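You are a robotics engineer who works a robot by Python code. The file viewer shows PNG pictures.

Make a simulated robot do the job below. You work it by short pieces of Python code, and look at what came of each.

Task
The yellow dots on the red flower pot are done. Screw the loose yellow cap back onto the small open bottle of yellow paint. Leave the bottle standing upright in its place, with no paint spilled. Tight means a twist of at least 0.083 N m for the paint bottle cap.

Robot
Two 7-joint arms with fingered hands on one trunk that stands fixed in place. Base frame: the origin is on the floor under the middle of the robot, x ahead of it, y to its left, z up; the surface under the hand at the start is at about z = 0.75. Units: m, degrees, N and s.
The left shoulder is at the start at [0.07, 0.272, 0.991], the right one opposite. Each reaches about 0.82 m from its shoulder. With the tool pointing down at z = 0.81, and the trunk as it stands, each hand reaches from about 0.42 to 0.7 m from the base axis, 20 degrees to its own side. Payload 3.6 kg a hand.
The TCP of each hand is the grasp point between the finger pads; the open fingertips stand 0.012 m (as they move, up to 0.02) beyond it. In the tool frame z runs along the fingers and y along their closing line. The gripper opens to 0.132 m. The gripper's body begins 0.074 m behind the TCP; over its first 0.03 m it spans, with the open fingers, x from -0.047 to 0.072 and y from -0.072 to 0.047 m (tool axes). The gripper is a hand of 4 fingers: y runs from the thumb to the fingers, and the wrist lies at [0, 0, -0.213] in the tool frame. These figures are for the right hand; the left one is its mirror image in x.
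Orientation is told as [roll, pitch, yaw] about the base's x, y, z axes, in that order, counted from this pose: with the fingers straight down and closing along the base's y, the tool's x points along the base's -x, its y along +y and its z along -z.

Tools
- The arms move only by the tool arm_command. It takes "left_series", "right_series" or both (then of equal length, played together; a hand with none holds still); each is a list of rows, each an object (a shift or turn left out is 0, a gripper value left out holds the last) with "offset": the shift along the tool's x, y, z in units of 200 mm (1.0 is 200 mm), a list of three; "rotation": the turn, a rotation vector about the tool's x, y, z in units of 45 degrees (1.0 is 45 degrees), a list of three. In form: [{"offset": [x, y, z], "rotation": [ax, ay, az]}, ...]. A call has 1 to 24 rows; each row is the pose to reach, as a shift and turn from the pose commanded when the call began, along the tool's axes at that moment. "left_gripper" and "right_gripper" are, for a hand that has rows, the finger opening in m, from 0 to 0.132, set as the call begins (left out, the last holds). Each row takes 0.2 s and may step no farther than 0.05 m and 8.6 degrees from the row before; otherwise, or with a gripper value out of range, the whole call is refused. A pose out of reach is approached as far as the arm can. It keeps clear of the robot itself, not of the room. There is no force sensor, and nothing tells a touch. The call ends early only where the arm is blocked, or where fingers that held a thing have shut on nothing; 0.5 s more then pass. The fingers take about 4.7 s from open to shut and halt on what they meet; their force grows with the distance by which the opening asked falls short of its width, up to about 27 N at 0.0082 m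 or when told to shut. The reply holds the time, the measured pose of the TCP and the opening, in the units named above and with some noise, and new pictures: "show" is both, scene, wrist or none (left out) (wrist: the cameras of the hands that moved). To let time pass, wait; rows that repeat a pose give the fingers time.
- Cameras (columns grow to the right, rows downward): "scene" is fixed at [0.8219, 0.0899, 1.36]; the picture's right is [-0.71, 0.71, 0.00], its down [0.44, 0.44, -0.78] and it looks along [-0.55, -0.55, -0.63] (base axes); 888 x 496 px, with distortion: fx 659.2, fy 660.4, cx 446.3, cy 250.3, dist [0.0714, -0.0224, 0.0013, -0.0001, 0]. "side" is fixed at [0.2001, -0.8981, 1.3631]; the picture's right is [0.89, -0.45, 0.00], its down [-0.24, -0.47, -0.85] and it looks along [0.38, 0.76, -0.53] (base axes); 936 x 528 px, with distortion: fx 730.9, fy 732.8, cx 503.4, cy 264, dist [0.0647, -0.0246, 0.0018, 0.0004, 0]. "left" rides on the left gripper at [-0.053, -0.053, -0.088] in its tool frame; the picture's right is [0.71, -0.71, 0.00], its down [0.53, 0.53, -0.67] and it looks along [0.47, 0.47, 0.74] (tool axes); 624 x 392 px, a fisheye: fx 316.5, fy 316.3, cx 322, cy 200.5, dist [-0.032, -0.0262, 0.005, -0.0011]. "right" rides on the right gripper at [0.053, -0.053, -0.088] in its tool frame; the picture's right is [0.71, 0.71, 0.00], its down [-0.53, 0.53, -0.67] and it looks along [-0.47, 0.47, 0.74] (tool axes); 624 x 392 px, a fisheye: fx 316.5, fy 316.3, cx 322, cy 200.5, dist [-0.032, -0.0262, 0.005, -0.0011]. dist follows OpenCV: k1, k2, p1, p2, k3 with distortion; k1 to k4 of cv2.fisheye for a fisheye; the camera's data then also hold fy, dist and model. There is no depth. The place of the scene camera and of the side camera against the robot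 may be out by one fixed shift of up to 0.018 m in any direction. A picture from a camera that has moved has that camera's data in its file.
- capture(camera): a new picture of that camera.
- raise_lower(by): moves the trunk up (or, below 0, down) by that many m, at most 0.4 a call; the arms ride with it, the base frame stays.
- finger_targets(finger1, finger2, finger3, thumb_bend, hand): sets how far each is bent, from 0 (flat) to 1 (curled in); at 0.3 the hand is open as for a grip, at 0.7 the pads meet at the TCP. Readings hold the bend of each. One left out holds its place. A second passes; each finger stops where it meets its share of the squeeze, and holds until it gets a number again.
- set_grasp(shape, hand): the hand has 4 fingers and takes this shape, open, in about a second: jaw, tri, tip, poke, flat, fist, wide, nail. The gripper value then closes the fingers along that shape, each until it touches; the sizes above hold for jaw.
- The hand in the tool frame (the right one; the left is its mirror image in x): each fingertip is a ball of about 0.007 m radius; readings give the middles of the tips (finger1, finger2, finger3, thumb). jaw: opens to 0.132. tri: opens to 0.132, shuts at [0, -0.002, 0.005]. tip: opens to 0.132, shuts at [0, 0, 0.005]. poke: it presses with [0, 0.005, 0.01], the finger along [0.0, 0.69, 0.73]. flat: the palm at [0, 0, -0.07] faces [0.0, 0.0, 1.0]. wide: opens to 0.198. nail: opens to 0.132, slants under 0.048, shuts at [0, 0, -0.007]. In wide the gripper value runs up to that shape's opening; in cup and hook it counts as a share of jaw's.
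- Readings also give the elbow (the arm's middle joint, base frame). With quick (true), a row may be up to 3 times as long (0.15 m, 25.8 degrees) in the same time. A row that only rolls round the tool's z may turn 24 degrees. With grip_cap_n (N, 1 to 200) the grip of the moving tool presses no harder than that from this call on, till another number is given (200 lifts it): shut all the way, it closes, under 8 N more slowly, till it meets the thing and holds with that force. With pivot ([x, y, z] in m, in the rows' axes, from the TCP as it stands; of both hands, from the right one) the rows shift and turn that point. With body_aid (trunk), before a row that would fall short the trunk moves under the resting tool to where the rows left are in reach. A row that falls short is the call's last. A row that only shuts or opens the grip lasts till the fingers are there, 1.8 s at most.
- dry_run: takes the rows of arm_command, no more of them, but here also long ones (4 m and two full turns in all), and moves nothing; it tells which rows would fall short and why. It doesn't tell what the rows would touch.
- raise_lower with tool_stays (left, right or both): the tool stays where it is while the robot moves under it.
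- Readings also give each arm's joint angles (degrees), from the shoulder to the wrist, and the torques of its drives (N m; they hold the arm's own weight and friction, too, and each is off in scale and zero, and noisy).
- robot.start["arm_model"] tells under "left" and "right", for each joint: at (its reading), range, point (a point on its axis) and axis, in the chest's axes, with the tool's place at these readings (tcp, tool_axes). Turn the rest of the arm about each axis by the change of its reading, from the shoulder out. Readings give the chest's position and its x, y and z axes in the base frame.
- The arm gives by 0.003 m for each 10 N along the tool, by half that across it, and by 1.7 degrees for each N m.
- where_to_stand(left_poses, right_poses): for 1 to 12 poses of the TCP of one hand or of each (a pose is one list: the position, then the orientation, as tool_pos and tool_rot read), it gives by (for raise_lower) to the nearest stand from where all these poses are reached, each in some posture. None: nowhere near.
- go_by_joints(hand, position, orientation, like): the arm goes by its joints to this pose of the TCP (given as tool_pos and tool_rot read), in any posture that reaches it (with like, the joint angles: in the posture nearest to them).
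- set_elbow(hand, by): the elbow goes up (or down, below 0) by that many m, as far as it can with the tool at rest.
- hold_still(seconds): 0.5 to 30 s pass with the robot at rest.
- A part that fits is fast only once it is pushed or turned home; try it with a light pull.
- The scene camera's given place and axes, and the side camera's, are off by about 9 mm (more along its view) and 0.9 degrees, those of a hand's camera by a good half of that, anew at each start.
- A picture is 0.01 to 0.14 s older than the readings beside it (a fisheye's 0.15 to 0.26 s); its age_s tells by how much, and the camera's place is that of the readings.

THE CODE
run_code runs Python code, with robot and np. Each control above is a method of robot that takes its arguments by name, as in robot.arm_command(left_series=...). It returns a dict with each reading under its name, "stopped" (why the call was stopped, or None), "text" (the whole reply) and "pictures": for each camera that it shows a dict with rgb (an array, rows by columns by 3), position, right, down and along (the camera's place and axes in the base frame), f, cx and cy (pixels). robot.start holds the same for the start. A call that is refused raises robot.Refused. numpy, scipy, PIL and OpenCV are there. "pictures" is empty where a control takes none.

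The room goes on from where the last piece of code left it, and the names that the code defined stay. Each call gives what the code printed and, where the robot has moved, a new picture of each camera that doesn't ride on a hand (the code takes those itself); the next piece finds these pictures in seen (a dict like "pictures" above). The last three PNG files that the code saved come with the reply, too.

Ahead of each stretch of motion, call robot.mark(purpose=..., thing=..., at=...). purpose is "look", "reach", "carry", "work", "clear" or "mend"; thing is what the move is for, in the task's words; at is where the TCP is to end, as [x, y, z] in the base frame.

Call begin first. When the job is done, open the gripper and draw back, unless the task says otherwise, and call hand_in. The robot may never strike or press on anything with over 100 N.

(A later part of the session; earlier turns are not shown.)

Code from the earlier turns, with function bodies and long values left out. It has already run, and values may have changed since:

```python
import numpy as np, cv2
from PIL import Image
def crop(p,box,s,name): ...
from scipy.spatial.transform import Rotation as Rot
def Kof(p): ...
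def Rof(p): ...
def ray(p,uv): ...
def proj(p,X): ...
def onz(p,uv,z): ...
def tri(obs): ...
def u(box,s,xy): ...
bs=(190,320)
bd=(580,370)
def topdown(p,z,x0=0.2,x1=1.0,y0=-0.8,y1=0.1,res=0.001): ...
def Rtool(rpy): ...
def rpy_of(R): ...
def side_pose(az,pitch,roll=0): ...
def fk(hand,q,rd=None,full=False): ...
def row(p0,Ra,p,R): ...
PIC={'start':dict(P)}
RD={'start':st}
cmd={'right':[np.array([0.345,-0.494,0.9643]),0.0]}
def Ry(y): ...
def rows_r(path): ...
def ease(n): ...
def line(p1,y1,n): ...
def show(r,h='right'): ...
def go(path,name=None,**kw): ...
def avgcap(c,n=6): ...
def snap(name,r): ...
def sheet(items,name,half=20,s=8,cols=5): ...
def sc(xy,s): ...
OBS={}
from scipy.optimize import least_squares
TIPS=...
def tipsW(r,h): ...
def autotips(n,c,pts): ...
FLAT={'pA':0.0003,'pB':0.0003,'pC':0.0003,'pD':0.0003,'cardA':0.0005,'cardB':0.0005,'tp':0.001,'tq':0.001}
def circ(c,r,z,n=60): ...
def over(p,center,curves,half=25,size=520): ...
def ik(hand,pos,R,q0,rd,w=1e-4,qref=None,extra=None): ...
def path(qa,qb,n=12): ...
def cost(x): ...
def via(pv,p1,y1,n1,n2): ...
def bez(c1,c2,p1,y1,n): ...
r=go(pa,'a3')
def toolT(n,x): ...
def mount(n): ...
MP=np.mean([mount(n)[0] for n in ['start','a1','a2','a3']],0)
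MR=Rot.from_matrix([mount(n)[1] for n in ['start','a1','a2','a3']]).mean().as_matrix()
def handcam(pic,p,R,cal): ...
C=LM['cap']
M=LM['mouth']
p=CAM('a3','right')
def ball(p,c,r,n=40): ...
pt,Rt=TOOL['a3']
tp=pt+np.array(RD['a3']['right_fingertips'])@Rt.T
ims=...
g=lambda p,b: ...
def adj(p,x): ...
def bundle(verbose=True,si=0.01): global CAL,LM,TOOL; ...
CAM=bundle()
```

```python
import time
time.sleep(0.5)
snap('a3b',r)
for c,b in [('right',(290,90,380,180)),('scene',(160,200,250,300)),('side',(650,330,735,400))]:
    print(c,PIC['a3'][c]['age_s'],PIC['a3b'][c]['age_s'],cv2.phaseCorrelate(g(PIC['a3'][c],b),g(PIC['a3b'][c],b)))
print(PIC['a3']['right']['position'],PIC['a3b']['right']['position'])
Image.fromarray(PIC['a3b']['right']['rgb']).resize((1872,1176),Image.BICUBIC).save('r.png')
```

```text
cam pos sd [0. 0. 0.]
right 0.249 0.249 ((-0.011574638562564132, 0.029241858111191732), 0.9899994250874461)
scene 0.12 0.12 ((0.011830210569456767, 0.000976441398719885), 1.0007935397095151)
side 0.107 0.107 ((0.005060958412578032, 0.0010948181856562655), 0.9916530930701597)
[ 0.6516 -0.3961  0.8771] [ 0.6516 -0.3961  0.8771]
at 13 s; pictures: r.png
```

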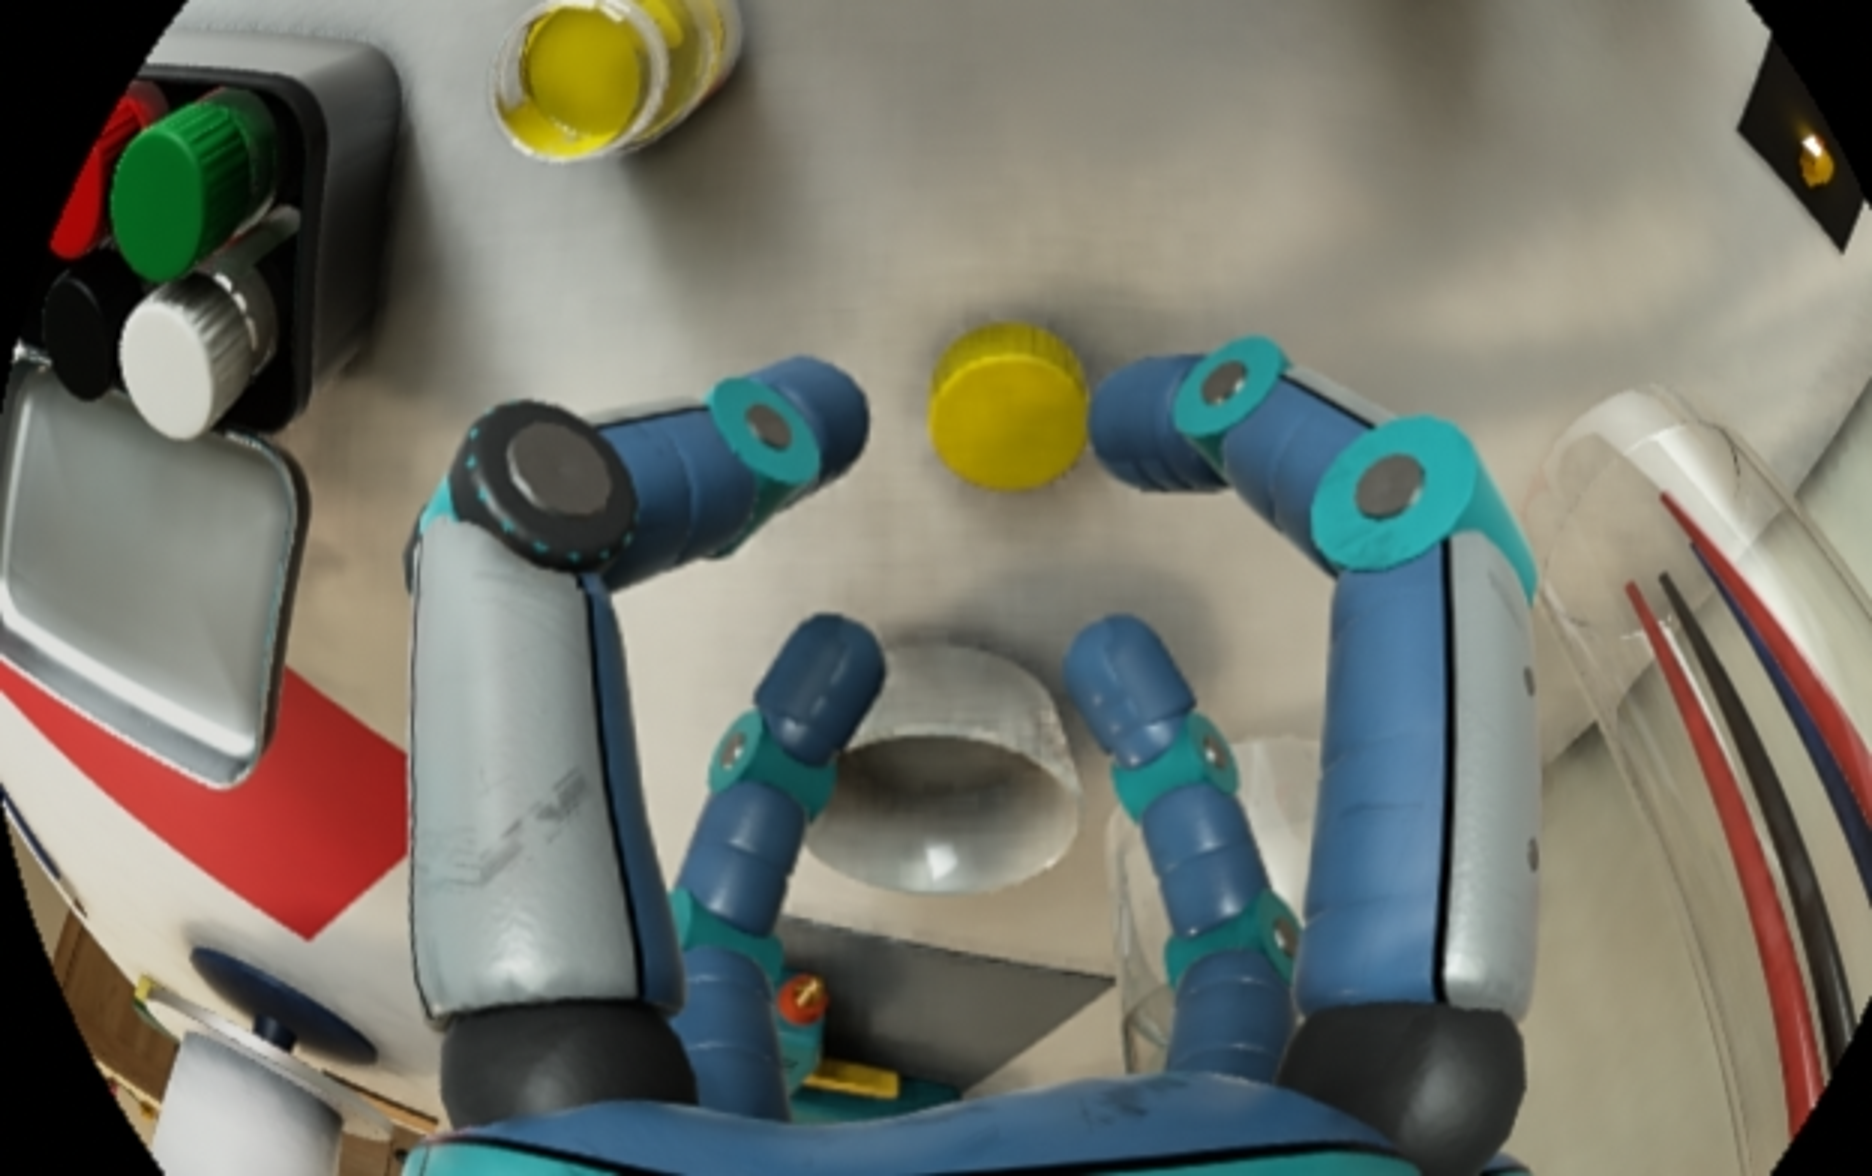

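```python
PIC['a3f']=PIC['a3'];RD['a3f']=RD['a3']
for c in ['scene','side']: TIPS[('a3f',c)]=TIPS.pop(('a3',c))
for k in OBS: OBS[k].pop('cardB',None)
SIG={'a2':(0.01,0.05),'a3':(0.01,0.05),'a3f':(0.0012,0.01)}
def bundle(verbose=True,si=0.002):
    global CAL,LM,TOOL
    names=sorted({k for o in OBS.values() for k in o}); shots=sorted({n for n,c in list(OBS)+list(TIPS)})
    X0=[]
    for k in names:
        ob=[(PIC[n][c],o[k]) for (n,c),o in OBS.items() if k in o]
        X0.append(LM[k] if k in LM else tri(ob)[0] if len(ob)>1 else onz(*ob[0],0.75))
    ci={'scene':0,'side':10,'right':20}; b=31+6*len(shots)
    def tool(x,n): i=31+6*shots.index(n); return toolT(n,x[i:i+6])
    def cam(x,n,c): return handcam(PIC[n][c],*tool(x,n),x[20:30]) if c=='right' else adj(PIC[n][c],x[ci[c]:ci[c]+10])
    def res(x,pr=False):
        out=[x[0:6]/0.012,x[6:10]/si,x[10:16]/0.012,x[16:20]/si,x[20:23]/0.004,x[23:26]/0.007,x[26:30]/si,[x[30]/0.004]]
        for i,n in enumerate(shots):
            sp,sr=SIG.get(n,(0.0007,0.002)); out+=[x[31+6*i:34+6*i]/sp,x[34+6*i:37+6*i]/sr]
        L=dict(zip(names,x[b:].reshape(-1,3)))
        for (n,c),o in OBS.items():
            e=proj(cam(x,n,c),[L[k] for k in o])-np.array(list(o.values())); out.append(e.ravel()/0.4)
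            if pr: print(n,c,{k:round(float(np.linalg.norm(v)),1) for k,v in zip(o,e)})
        for (n,c),o in TIPS.items():
            p,R=tool(x,n)
            e=proj(cam(x,n,c),[tipsW(RD[n],h)[i] if h=='left' else p+R@RD[n]['right_fingertips'][i] for h,i in o])-np.array(list(o.values()))
            out.append((e/np.array([[2.5 if c=='right' else 2 if h=='left' else 1.2] for h,i in o])).ravel())
            if pr: print('tips',n,c,e.round(1).tolist())
        out.append(np.array([(L[k][2]-0.75-x[30]-d)/(0.0002+d/2) for k,d in FLAT.items() if k in L]))
        return np.concatenate(out)
    x=np.concatenate([np.zeros(b),np.ravel(X0)])
    s=least_squares(res,x,loss='soft_l1',f_scale=2,x_scale=0.001); x=s.x; res(x,verbose)
    CAL={c:x[i:i+10] for c,i in ci.items()}; LM=dict(zip(names,x[b:].reshape(-1,3))); TOOL={n:tool(x,n) for n in shots}
    print(CAL,'cost',s.cost,'table',0.75+x[30])
    for i,n in enumerate(shots): print(n,'true-read',x[31+6*i:34+6*i],np.degrees(x[34+6*i:37+6*i]).round(2),'true',TOOL[n][0],'zaxis',TOOL[n][1][:,2])
    print({k:LM[k] for k in ['cap','mouth','green','blue']})
    return lambda n,c: cam(x,n,c)
CAM=bundle()
```

```text
a1 right {'cap': 0.1, 'green': 0.0, 'white': 0.2, 'red': 0.3, 'black': 0.3, 'pC': 0.2, 'pD': 0.2, 'pB': 0.5, 'tp': 0.2, 'cardA': 0.2, 'blue': 1.0, 'brush': 0.2, 'gemY': 0.3, 'gemR': 0.1, 'mouth': 0.4}
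start right {'pA': 0.3, 'pB': 0.1, 'pC': 0.5, 'green': 0.2, 'white': 0.1, 'red': 0.4, 'black': 0.1, 'tp': 0.4, 'tq': 0.2, 'matA': 0.4}
start scene {'pA': 0.3, 'pB': 0.4, 'pC': 0.3, 'pD': 0.5, 'green': 0.2, 'red': 0.2, 'white': 0.2, 'blue': 0.1, 'cardA': 0.0, 'brush': 0.1, 'gemY': 0.4, 'gemR': 0.0, 'cap': 0.5, 'matA': 0.9, 'matB': 0.1, 'mouth': 0.4}
start side {'pA': 0.5, 'pB': 0.2, 'green': 0.4, 'red': 0.1, 'white': 0.4, 'black': 0.3, 'blue': 0.5, 'tp': 0.3, 'tq': 0.3, 'cap': 0.1, 'mouth': 0.3}
a3 right {'cap': 0.4, 'green': 0.2, 'white': 0.2, 'black': 0.1, 'pD': 0.1, 'cardA': 0.1, 'gemY': 0.4, 'matA': 0.3, 'mouth': 0.2}
a2 right {'cap': 0.2, 'green': 0.1, 'blue': 0.3, 'pC': 0.4, 'pD': 0.3, 'pA': 0.1, 'tp': 0.0, 'tq': 0.2, 'matB': 0.1}
tips a1 right [[-1.8, 1.6], [1.6, 1.9], [1.0, 1.7], [0.8, -2.2]]
tips start right [[-3.2, 3.0], [1.4, 2.1], [1.3, -0.4], [-0.3, -0.1]]
tips start scene [[0.6, 0.1], [-0.8, 0.9], [1.7, 0.4], [0.1, -0.1], [-1.0, 1.1], [0.8, -0.0]]
tips start side [[0.9, -0.2], [-0.6, -1.0], [-3.0, 0.6], [-0.1, 1.6]]
tips a1 scene [[1.0, -1.3], [0.0, 0.7], [-2.3, 0.6]]
tips a1 side [[0.5, 0.7], [-0.5, 0.0], [1.5, -0.8], [-1.0, 0.1], [-0.2, 0.9], [-2.3, 1.1], [0.7, 0.0]]
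tips a3 right [[-0.4, -0.6], [1.2, -1.0], [-2.6, 0.2], [2.7, 0.6]]
tips a2 right [[-3.1, -3.6], [4.1, -1.4], [-3.5, 0.9], [2.8, -0.4]]
tips a3f scene [[-0.4, 0.2], [-0.1, -0.1], [0.3, 0.3], [0.1, 1.1]]
tips a3f side [[0.3, 0.3], [0.1, -0.8]]
{'scene': array([ 0.0067,  0.0037,  0.0051, -0.01  ,  0.0078,  0.0072, -0.0002,
       -0.0006, -0.0003, -0.0003]), 'side': array([ 0.0004,  0.0014,  0.001 , -0.0034, -0.0029, -0.0027, -0.0004,
        0.0003, -0.0001, -0.    ]), 'right': array([-0.0018,  0.0003, -0.0015, -0.0054,  0.0031, -0.0052,  0.0004,
       -0.0002,  0.0017, -0.0004])} cost 49.41064846850056 table 0.7508620699515515
a1 true-read [ 0.0001  0.0009 -0.0009] [ 0.04 -0.06 -0.02] true [ 0.5299 -0.4798  0.8862] zaxis [-0.0004  0.0016 -1.    ]
a2 true-read [-0.0006 -0.0016  0.0018] [ 0.74  0.46 -2.42] true [ 0.5485 -0.4775  0.8687] zaxis [-0.0049  0.0058 -1.    ]
a3 true-read [-0.0034  0.0021  0.0066] [-0.46  0.02 -2.48] true [ 0.6227 -0.4645  0.796 ] zaxis [-0.0021 -0.0087 -1.    ]
a3f true-read [-0.0013 -0.0006  0.0004] [-0.01  0.08  0.05] true [ 0.6248 -0.4672  0.7898] zaxis [-0.003  -0.0009 -1.    ]
start true-read [-0.     -0.0003  0.0003] [0.1  0.02 0.04] true [ 0.3448 -0.4942  0.9644] zaxis [-0.0004  0.0018 -1.    ]
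{'cap': array([ 0.6278, -0.4659,  0.7617]), 'mouth': array([ 0.605 , -0.3908,  0.7831]), 'green': array([ 0.5425, -0.3637,  0.7897]), 'blue': array([ 0.7149, -0.3977,  0.788 ])}
at 13 s; pictures: none, as the robot has not moved
```

```python
def soft(p1,y1,ss):
    p0,y0=cmd['right']; return [(p0+(np.array(p1)-p0)*s,y0+(y1-y0)*s) for s in ss]
def views(n,sb=(150,280,330,420),db=(570,350,750,490)):
    Image.fromarray(PIC[n]['right']['rgb']).resize((1872,1176),Image.BICUBIC).save('r.png')
    a=Image.fromarray(PIC[n]['scene']['rgb']).crop(sb);b=Image.fromarray(PIC[n]['side']['rgb']).crop(db)
    s=900/a.width
    Image.fromarray(np.hstack([np.array(i.resize((900,int(i.height*s)),Image.BICUBIC)) for i in (a,b)])).save('a.png')
r=go(soft([0.6287,-0.4658,0.7636],205,[0.3,0.65,0.88,0.98,1]),'g0',right_gripper=0.035)
views('g0')
```

```text
t 14.1 stopped None
  tool_pos [0.6294, -0.4655, 0.7632]
  tool_rot [0.1, 0.0, -155.1]
  opening 0.0335
  bend [0.58, 0.57, 0.59, 0.6]
  fingertips [[0.0251, 0.0007, 0.0056], [-0.0005, 0.0271, 0.0071], [-0.0251, 0.0005, 0.0057], [0.0002, -0.0254, 0.006]]
  joint angles [85.9, 55.1, -69.5, 38.2, -89.1, 90.0, -113.9]
  joint torques [15.97, 9.7, 2.78, -0.59, -0.12, -0.2, 0.22]
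  elbow [0.3399, -0.4431, 0.9802]
  chest [0.0322, 0.0001, 0.9617]
  cmd [array([ 0.6287, -0.4658,  0.7636]), np.float64(205.0)]
cam pos sd [0. 0. 0.]
at 15 s; pictures: scene, side, r.png, a.png
```

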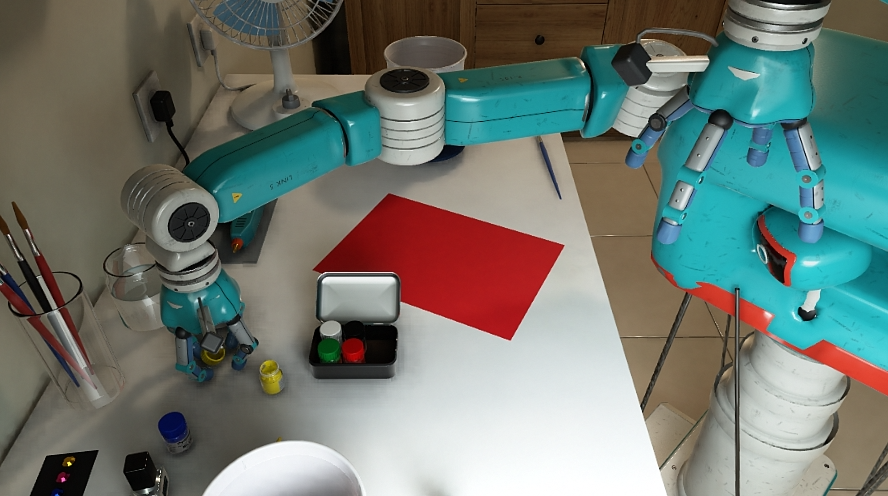

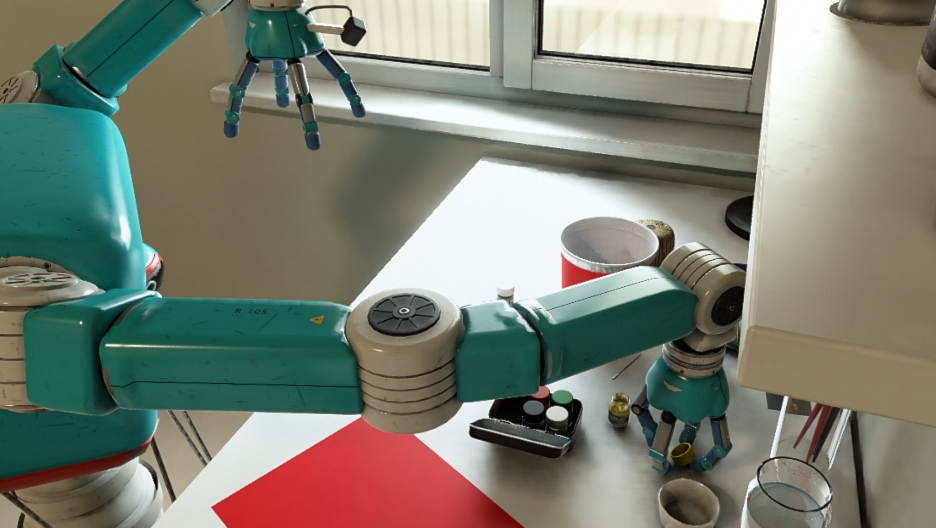

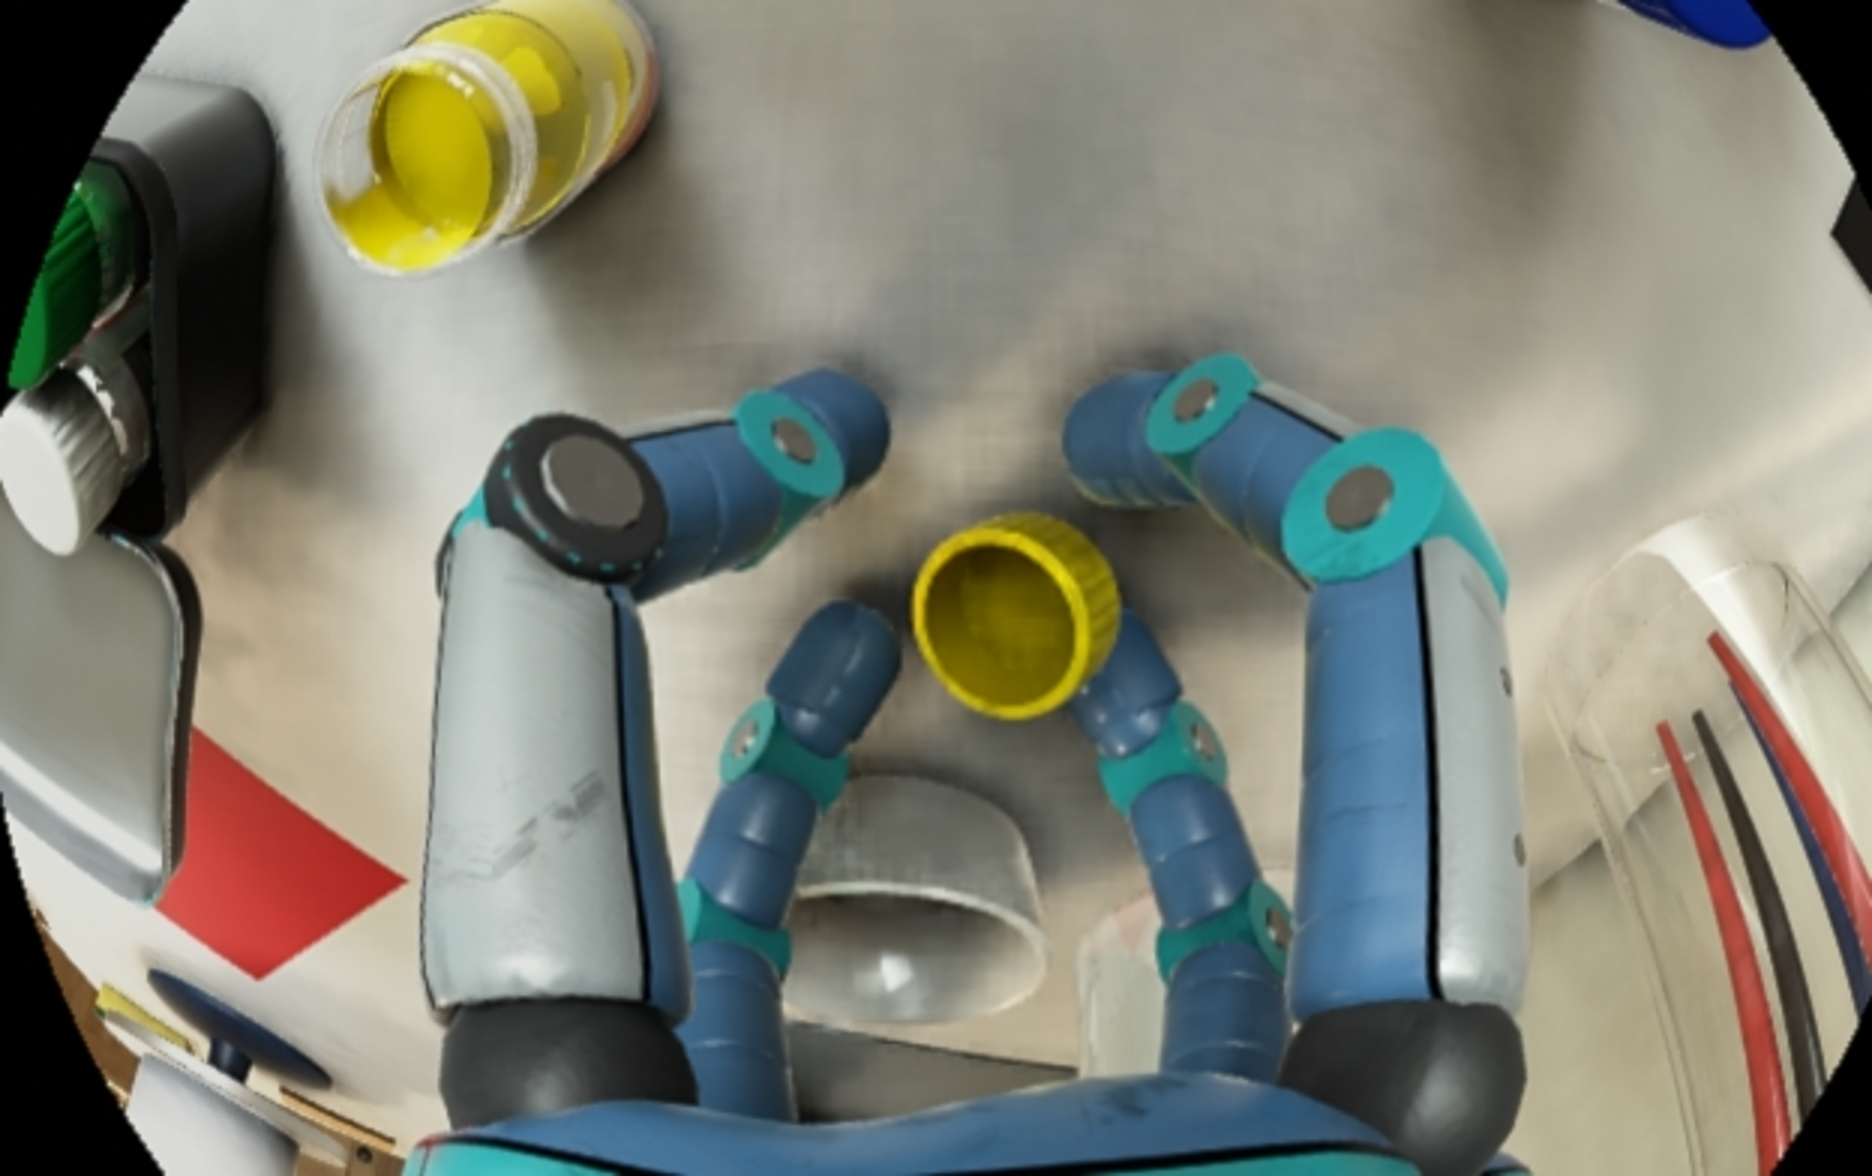

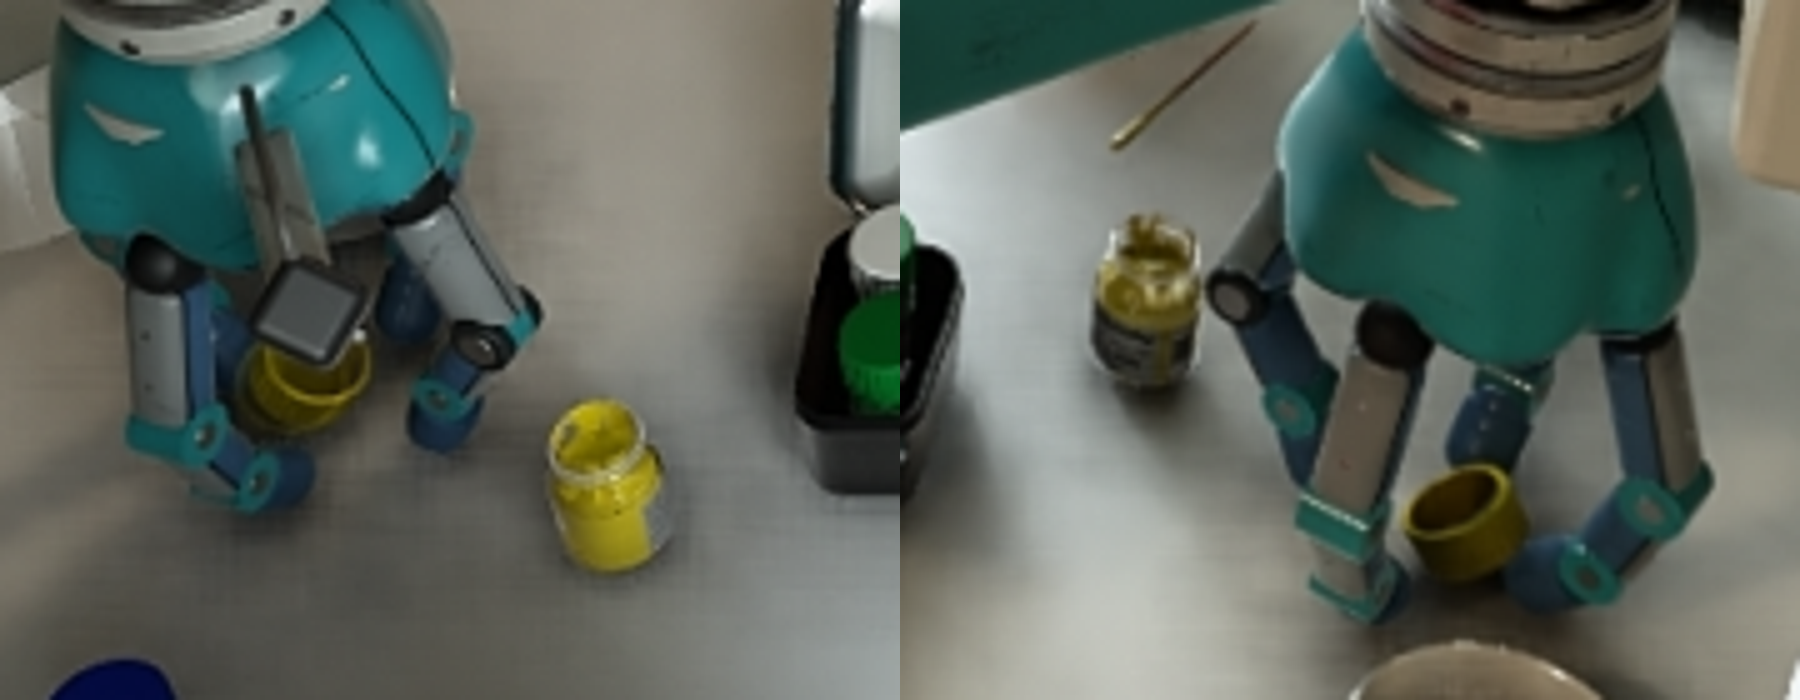

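```python
print(r['text'])
snap('g1',r);views('g1')
print(PIC['g0']['right']['position'],PIC['g1']['right']['position'],PIC['g1']['right']['age_s'])
print(robot.dry_run(right_series=[{'offset':[0,0,0],'rotation':[0,0,0]}])['text'])
crop(PIC['g1']['right'],(240,110,420,260),8,'b.png')
```

```text
t: 14.1
left_tool_pos: [0.3486, -0.0621, 1.0541]
left_tool_rot: [-0.1, 0.1, 0.0]
left_opening: 0.1319
left_shape: jaw
left_bend: [0.3, 0.3, 0.3, 0.3]
left_fingertips: [[-0.0726, 0.0004, 0.0049], [-0.001, 0.0736, 0.0049], [0.073, 0.0005, 0.0044], [0.0, -0.073, 0.0053]]
left_joint angles: [134.6, 22.9, -65.8, 73.0, -56.6, 105.7, -2.0]
left_joint torques: [12.8, 4.33, 4.58, -1.8, -0.06, 0.01, -0.05]
left_elbow: [0.3139, 0.2099, 1.1772]
right_tool_pos: [0.6294, -0.4655, 0.7632]
right_tool_rot: [0.1, 0.0, -155.1]
right_opening: 0.0335
right_shape: jaw
right_bend: [0.58, 0.57, 0.59, 0.6]
right_fingertips: [[0.0251, 0.0007, 0.0056], [-0.0005, 0.0271, 0.0071], [-0.0251, 0.0005, 0.0057], [0.0002, -0.0254, 0.006]]
right_joint angles: [85.9, 55.1, -69.5, 38.2, -89.1, 90.0, -113.9]
right_joint torques: [15.97, 9.7, 2.78, -0.59, -0.12, -0.2, 0.22]
right_elbow: [0.3399, -0.4431, 0.9802]
right joints allow a turn about the tool's z of: [280.0, -50.0]
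trunk travel left (down, up): [-0.239, 0.436]
chest position: [0.0322, 0.0001, 0.9617]
chest axes: [[0.989, -0.0001, -0.1482], [0.0, 1.0, -0.0003], [0.1482, 0.0003, 0.989]]
cam pos sd [0. 0. 0.]
[ 0.6553 -0.3965  0.8516] [ 0.6553 -0.3965  0.8516] 0.229
every row is in reach
right fingertips at the last pose, as now bent (base frame): [[0.65, -0.456, 0.759], [0.639, -0.488, 0.759], [0.607, -0.476, 0.759], [0.619, -0.444, 0.758]]
at 15 s; pictures: scene, side, r.png, a.png, b.png
```

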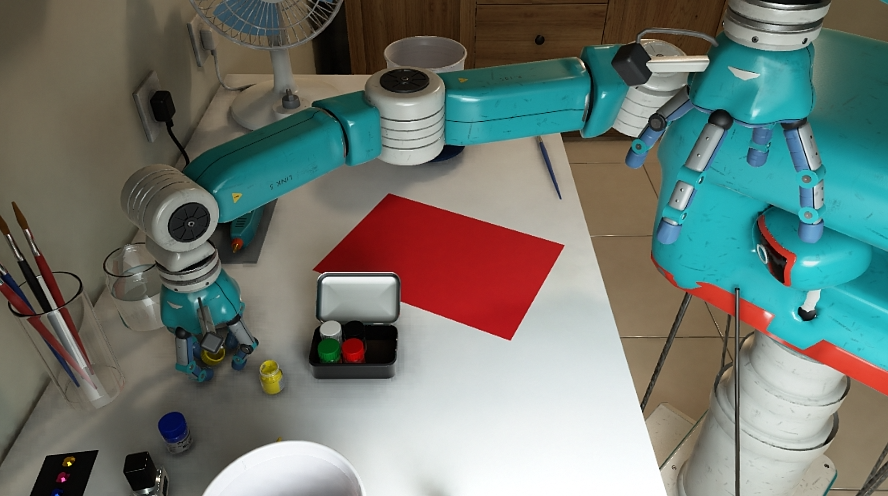

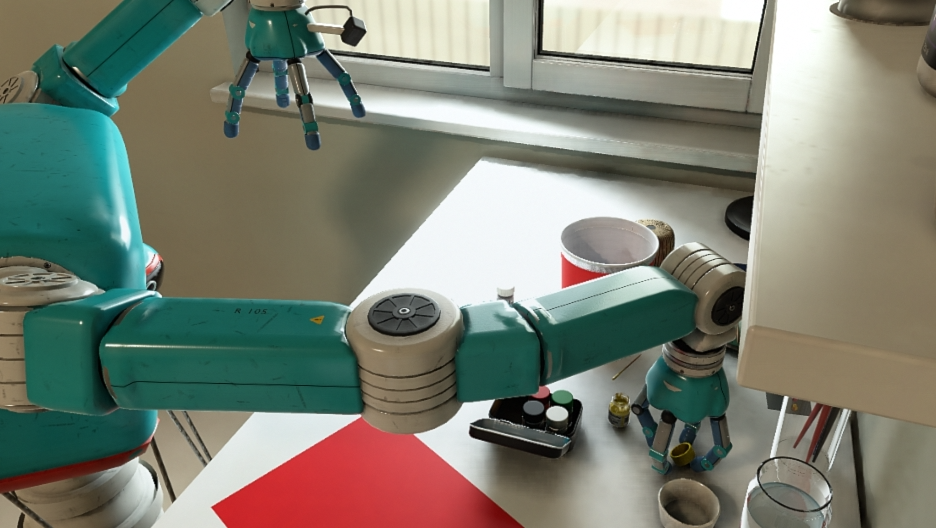

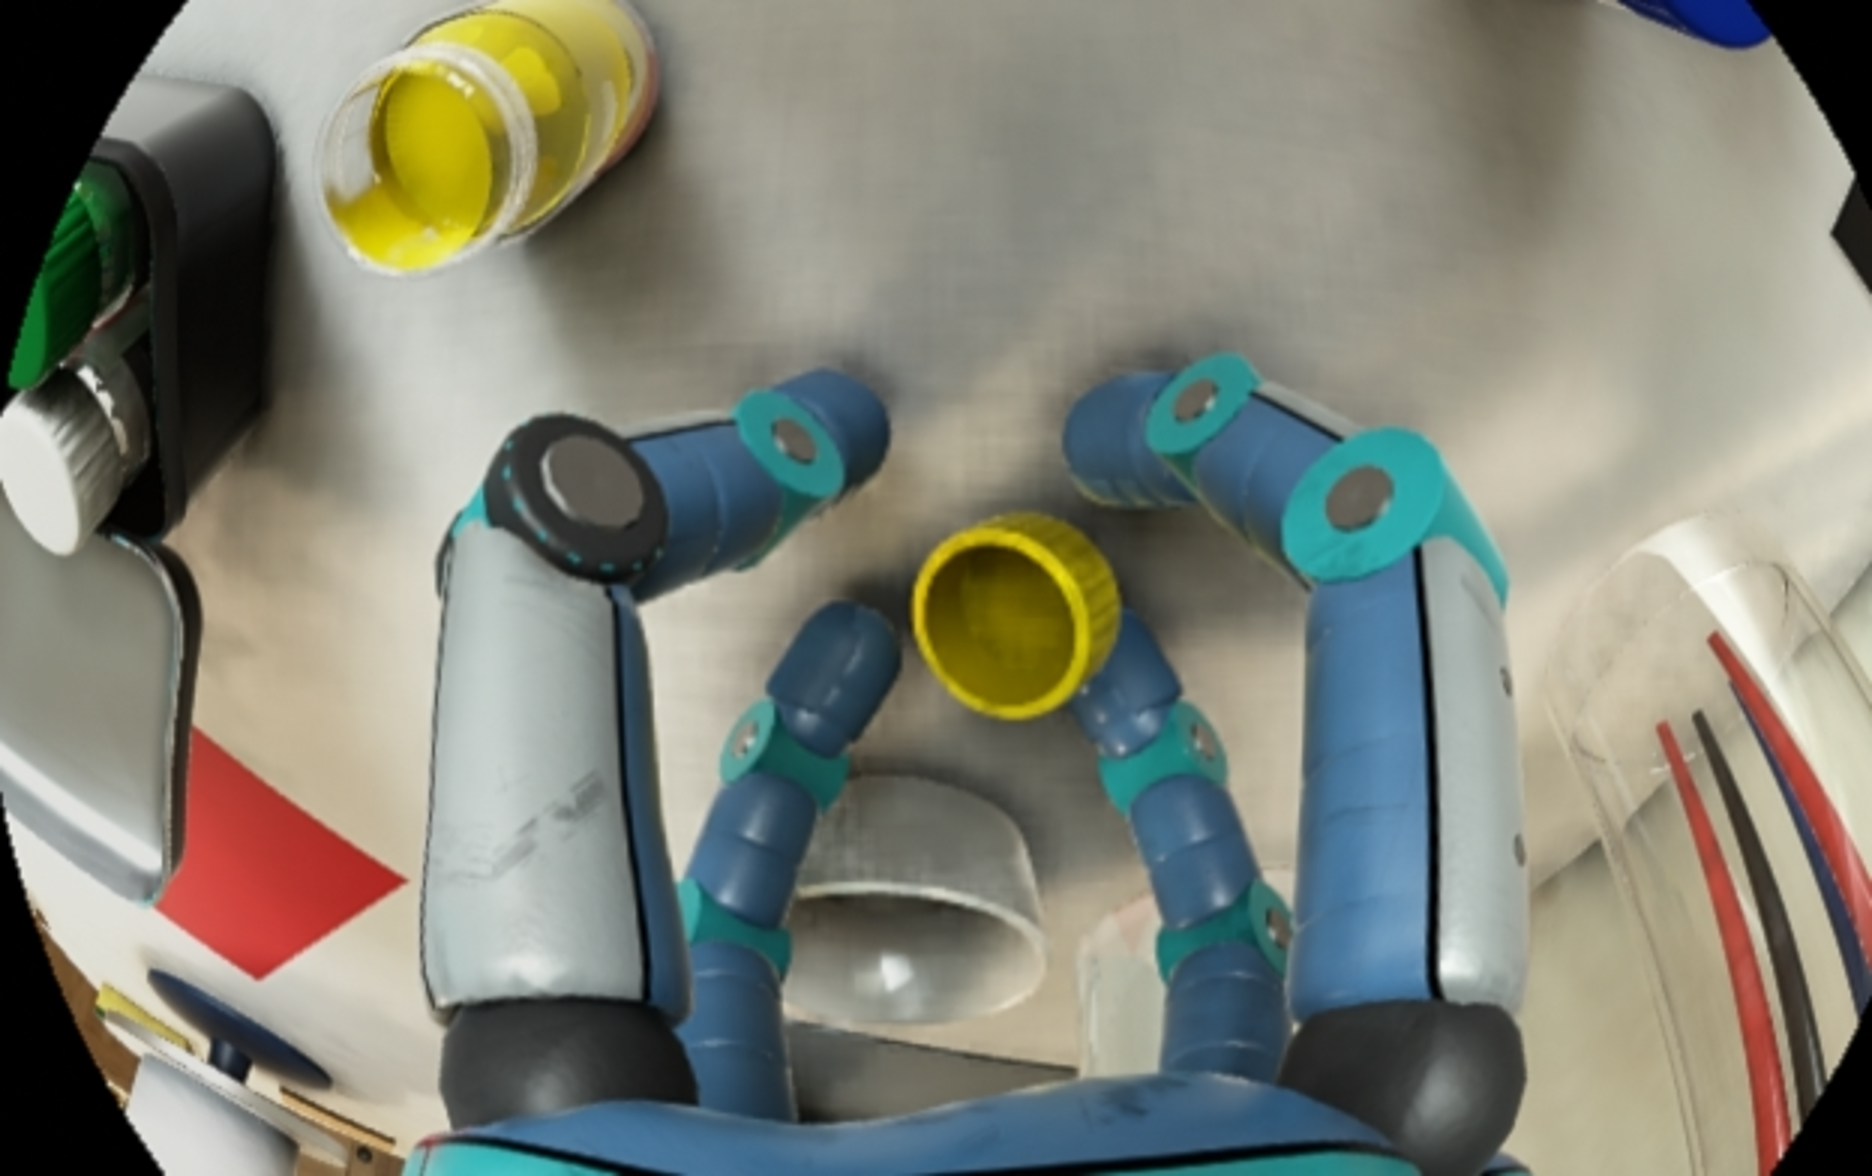

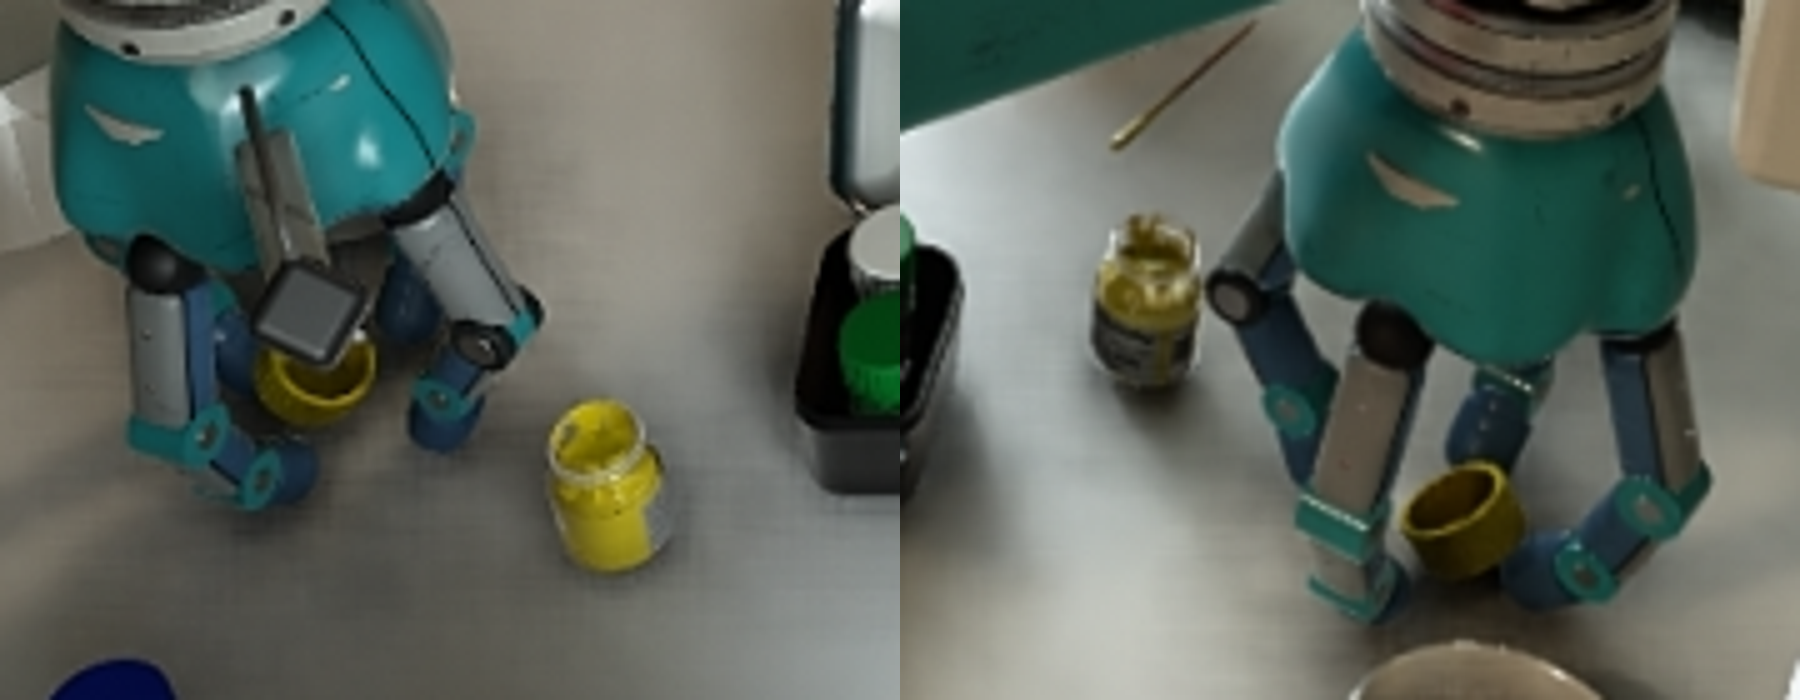

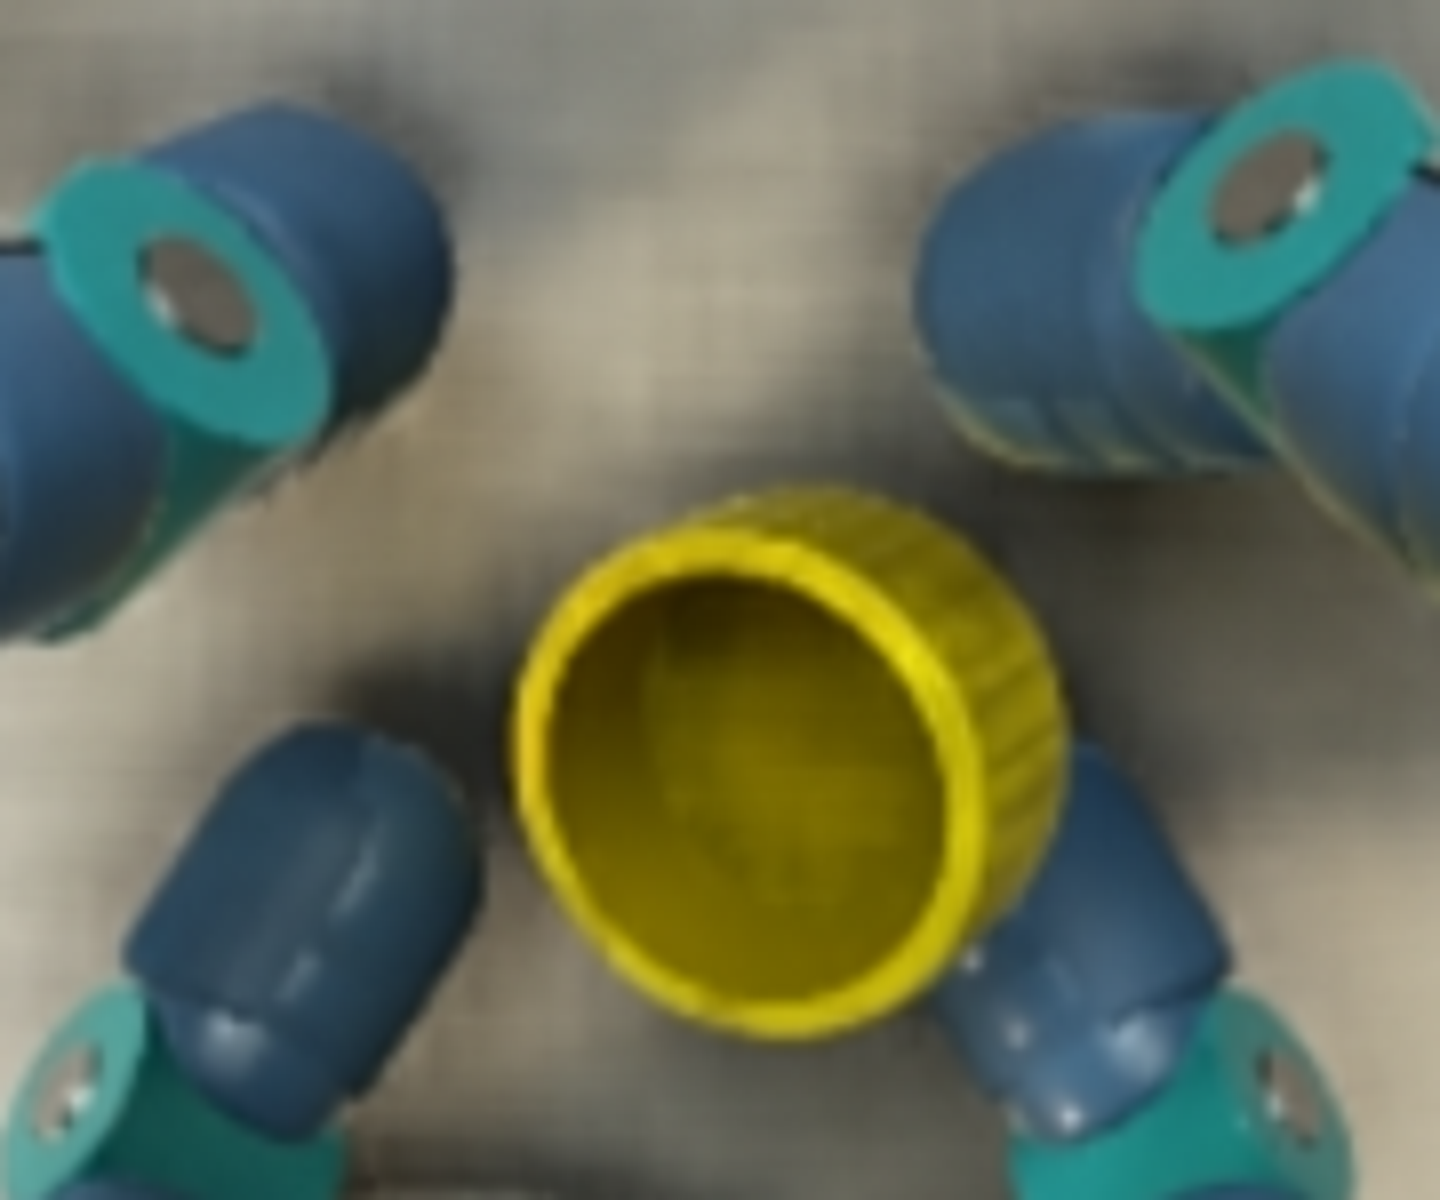

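```python
OBS[('g1','right')]={k:sc(v,3) for k,v in dict(mouth=(426,160),white=(38,480),pC=(407,881),pD=(258,981),cardA=(1831,233)).items()}
CAM=bundle(False)
p=CAM('g1','right');print({k:(proj(p,LM[k])[0]-v).round(1) for k,v in OBS[('g1','right')].items()})
def circ3(c,n,r,m=60):
    n=np.array(n)/np.linalg.norm(n);a=np.cross(n,[1,0.01,0]);a/=np.linalg.norm(a);b=np.cross(n,a);t=np.linspace(0,2*np.pi,m)[:,None]
    return np.array(c)+r*(np.cos(t)*a+np.sin(t)*b)
def fitcirc(obs,c0,n0,r=None):
    def f(x):
        n=x[3:6]/np.linalg.norm(x[3:6]);o=[]
        for p,uvs in obs:
            q=proj(p,circ3(x[:3],n,r or x[6],361))
            for uv in uvs:
                i=np.argmin(np.linalg.norm(q[:-1]-uv,axis=1));t=q[i+1]-q[i];t/=np.linalg.norm(t);d=np.array(uv)-q[i];o.append(t[0]*d[1]-t[1]*d[0])
        return np.array(o+[np.linalg.norm(x[3:6])-1,(x[6]-0.0122)*100])
    s=least_squares(f,np.r_[c0,n0,0.0122],x_scale=[.001]*3+[.1]*3+[.001]);return s.x[:3],s.x[3:6]/np.linalg.norm(s.x[3:6]),r or s.x[6],np.abs(s.fun).max()
ob=[(p,[u((240,110),8,v) for v in [(512,740),(560,600),(715,527),(850,570),(950,690),(987,810),(945,965),(790,1040),(660,1000),(555,890)]]),
    (CAM('g1','side'),[u((570,350),5,(v[0]-900,v[1])) for v in [(1403,523),(1430,485),(1485,461),(1508,482),(1480,520),(1428,543)]])]
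c,n,rr,e=fitcirc(ob,[0.63,-0.468,0.767],[-0.3,0.5,0.8]);print(c,n,rr,e,np.degrees(np.arccos(n[2])))
Image.fromarray(np.hstack([over(CAM('g1',k),c,[circ3(c,n,rr),circ3(c-0.0108*n,n,rr)],h,620) for k,h in [('scene',25),('side',25),('right',55)]])).save('a.png')
b=circ3(c-0.0108*n,n,rr,361);low=b[np.argmin(b[:,2])];d=(c-0.0108*n-low)[:2];d/=np.linalg.norm(d);print('low',low,'flat centre',low[:2]+rr*d)
```

```text
{'scene': array([ 0.0061,  0.0033,  0.0037, -0.011 ,  0.0079,  0.0073, -0.0001,
       -0.0009, -0.0001, -0.0006]), 'side': array([-0.0001,  0.0017, -0.    , -0.0031, -0.0017, -0.0029, -0.0004,
        0.0004, -0.0001,  0.    ]), 'right': array([-0.0018,  0.0001, -0.0019, -0.0059,  0.0023, -0.0057,  0.0008,
        0.0001,  0.0011, -0.0008])} cost 55.1041180500243 table 0.7502783370074989
a1 true-read [ 0.0005  0.0005 -0.0013] [ 0.01 -0.05 -0.04] true [ 0.5303 -0.4802  0.8858] zaxis [-0.0006  0.0012 -1.    ]
a2 true-read [-0.0002 -0.002   0.0014] [ 0.68  0.44 -2.44] true [ 0.5489 -0.4779  0.8683] zaxis [-0.0046  0.0047 -1.    ]
a3 true-read [-0.0025  0.0015  0.0061] [-0.38 -0.08 -2.47] true [ 0.6236 -0.4651  0.7955] zaxis [-0.0004 -0.0074 -1.    ]
a3f true-read [-0.0005 -0.0009  0.0001] [-0.01  0.08  0.03] true [ 0.6256 -0.4675  0.7895] zaxis [-0.0029 -0.0009 -1.    ]
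g1 true-read [-0.0007  0.0004  0.0007] [-0.03  0.07  0.03] true [ 0.6287 -0.4651  0.7639] zaxis [-0.0006 -0.0021 -1.    ]
start true-read [ 0.     -0.0005 -0.    ] [0.11 0.06 0.02] true [ 0.3448 -0.4944  0.9641] zaxis [-0.0011  0.0019 -1.    ]
{'cap': array([ 0.6286, -0.4663,  0.7611]), 'mouth': array([ 0.6058, -0.3911,  0.7825]), 'green': array([ 0.5432, -0.3639,  0.7892]), 'blue': array([ 0.7159, -0.3981,  0.7876])}
{'mouth': array([-0.2, -0.1]), 'white': array([-0.2, -0.1]), 'pC': array([ 0.6, -0.1]), 'pD': array([-0.1,  0.3]), 'cardA': array([-0.2,  0.2])}
[ 0.6288 -0.4721  0.7665] [-0.3618  0.4991  0.7874] 0.012753022970579895 0.882214441746127 38.057478052119
low [ 0.6269 -0.4694  0.7501] flat centre [ 0.6343 -0.4797]
at 15 s; pictures: a.png
```

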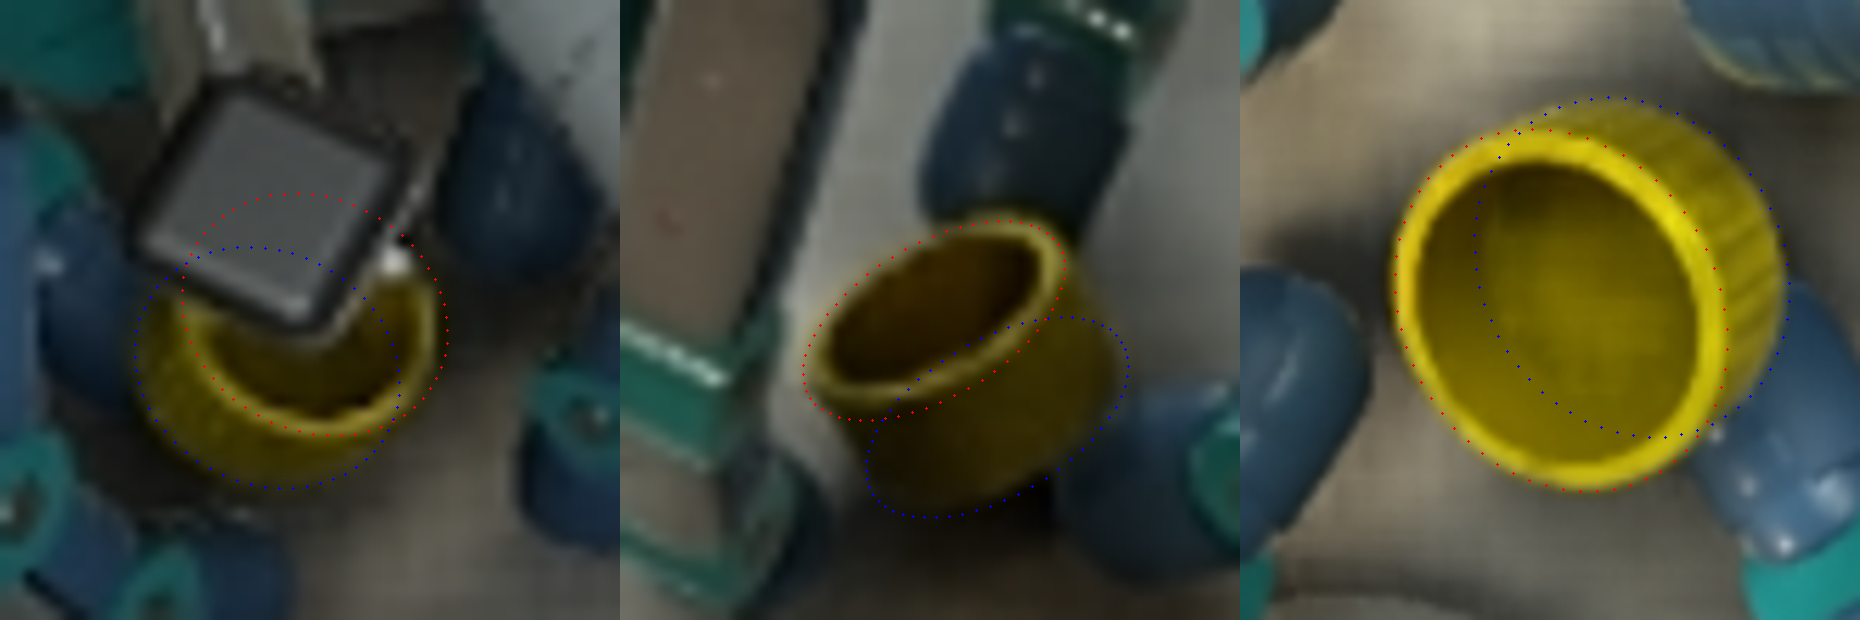

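```python
def ytool(y): return Ry(y)[:,1]
def f2path(pts,d,yaws):
    p0,y0=cmd['right'];d3=np.array([d[0],d[1],0]);out=[]
    for (a,h),y in zip(pts[1:],yaws):
        out.append((p0+d3*(a-pts[0][0])+np.array([0,0,h-pts[0][1]])+0.0245*(ytool(y0)-ytool(y)),y))
    return out
def arc1(th,s0=0.0227,t0=38):
    t=np.radians(th);s=s0-0.007*np.radians(th-t0);return (s*np.cos(t)+0.007*np.sin(t),s*np.sin(t)-0.007*np.cos(t))
pa=f2path([arc1(t) for t in [38,42,47,52,57,61,62]],d,[206,208,210,212,213.5,214])
robot.mark(purpose='mend',thing='loose yellow cap',at=pa[-1][0].tolist())
def snap(name,r):
    robot.capture(camera='scene'); time.sleep(0.4)
    RD[name]=r; PIC[name]={c:robot.capture(camera=c)['pictures'][c] for c in ['scene','side','right']}
r=go(pa,'f1');views('f1');crop(PIC['f1']['right'],(240,110,420,260),8,'b.png')
```

```text
t 16.6 stopped None
  tool_pos [0.621, -0.4632, 0.7708]
  tool_rot [-0.2, 0.0, -145.8]
  opening 0.0343
  bend [0.6, 0.59, 0.59, 0.6]
  fingertips [[0.0237, -0.0001, 0.0051], [-0.0003, 0.0244, 0.005], [-0.024, -0.0004, 0.0053], [0.0003, -0.024, 0.006]]
  joint angles [85.3, 57.9, -69.0, 44.0, -88.6, 90.5, -120.0]
  joint torques [18.34, 9.06, 3.33, -0.79, -0.05, -0.03, 0.17]
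  elbow [0.3324, -0.4557, 0.9817]
  chest [0.0323, -0.0001, 0.9618]
  cmd [array([ 0.6214, -0.4622,  0.7693]), 214]
at 17 s; pictures: scene, side, r.png, a.png, b.png
```

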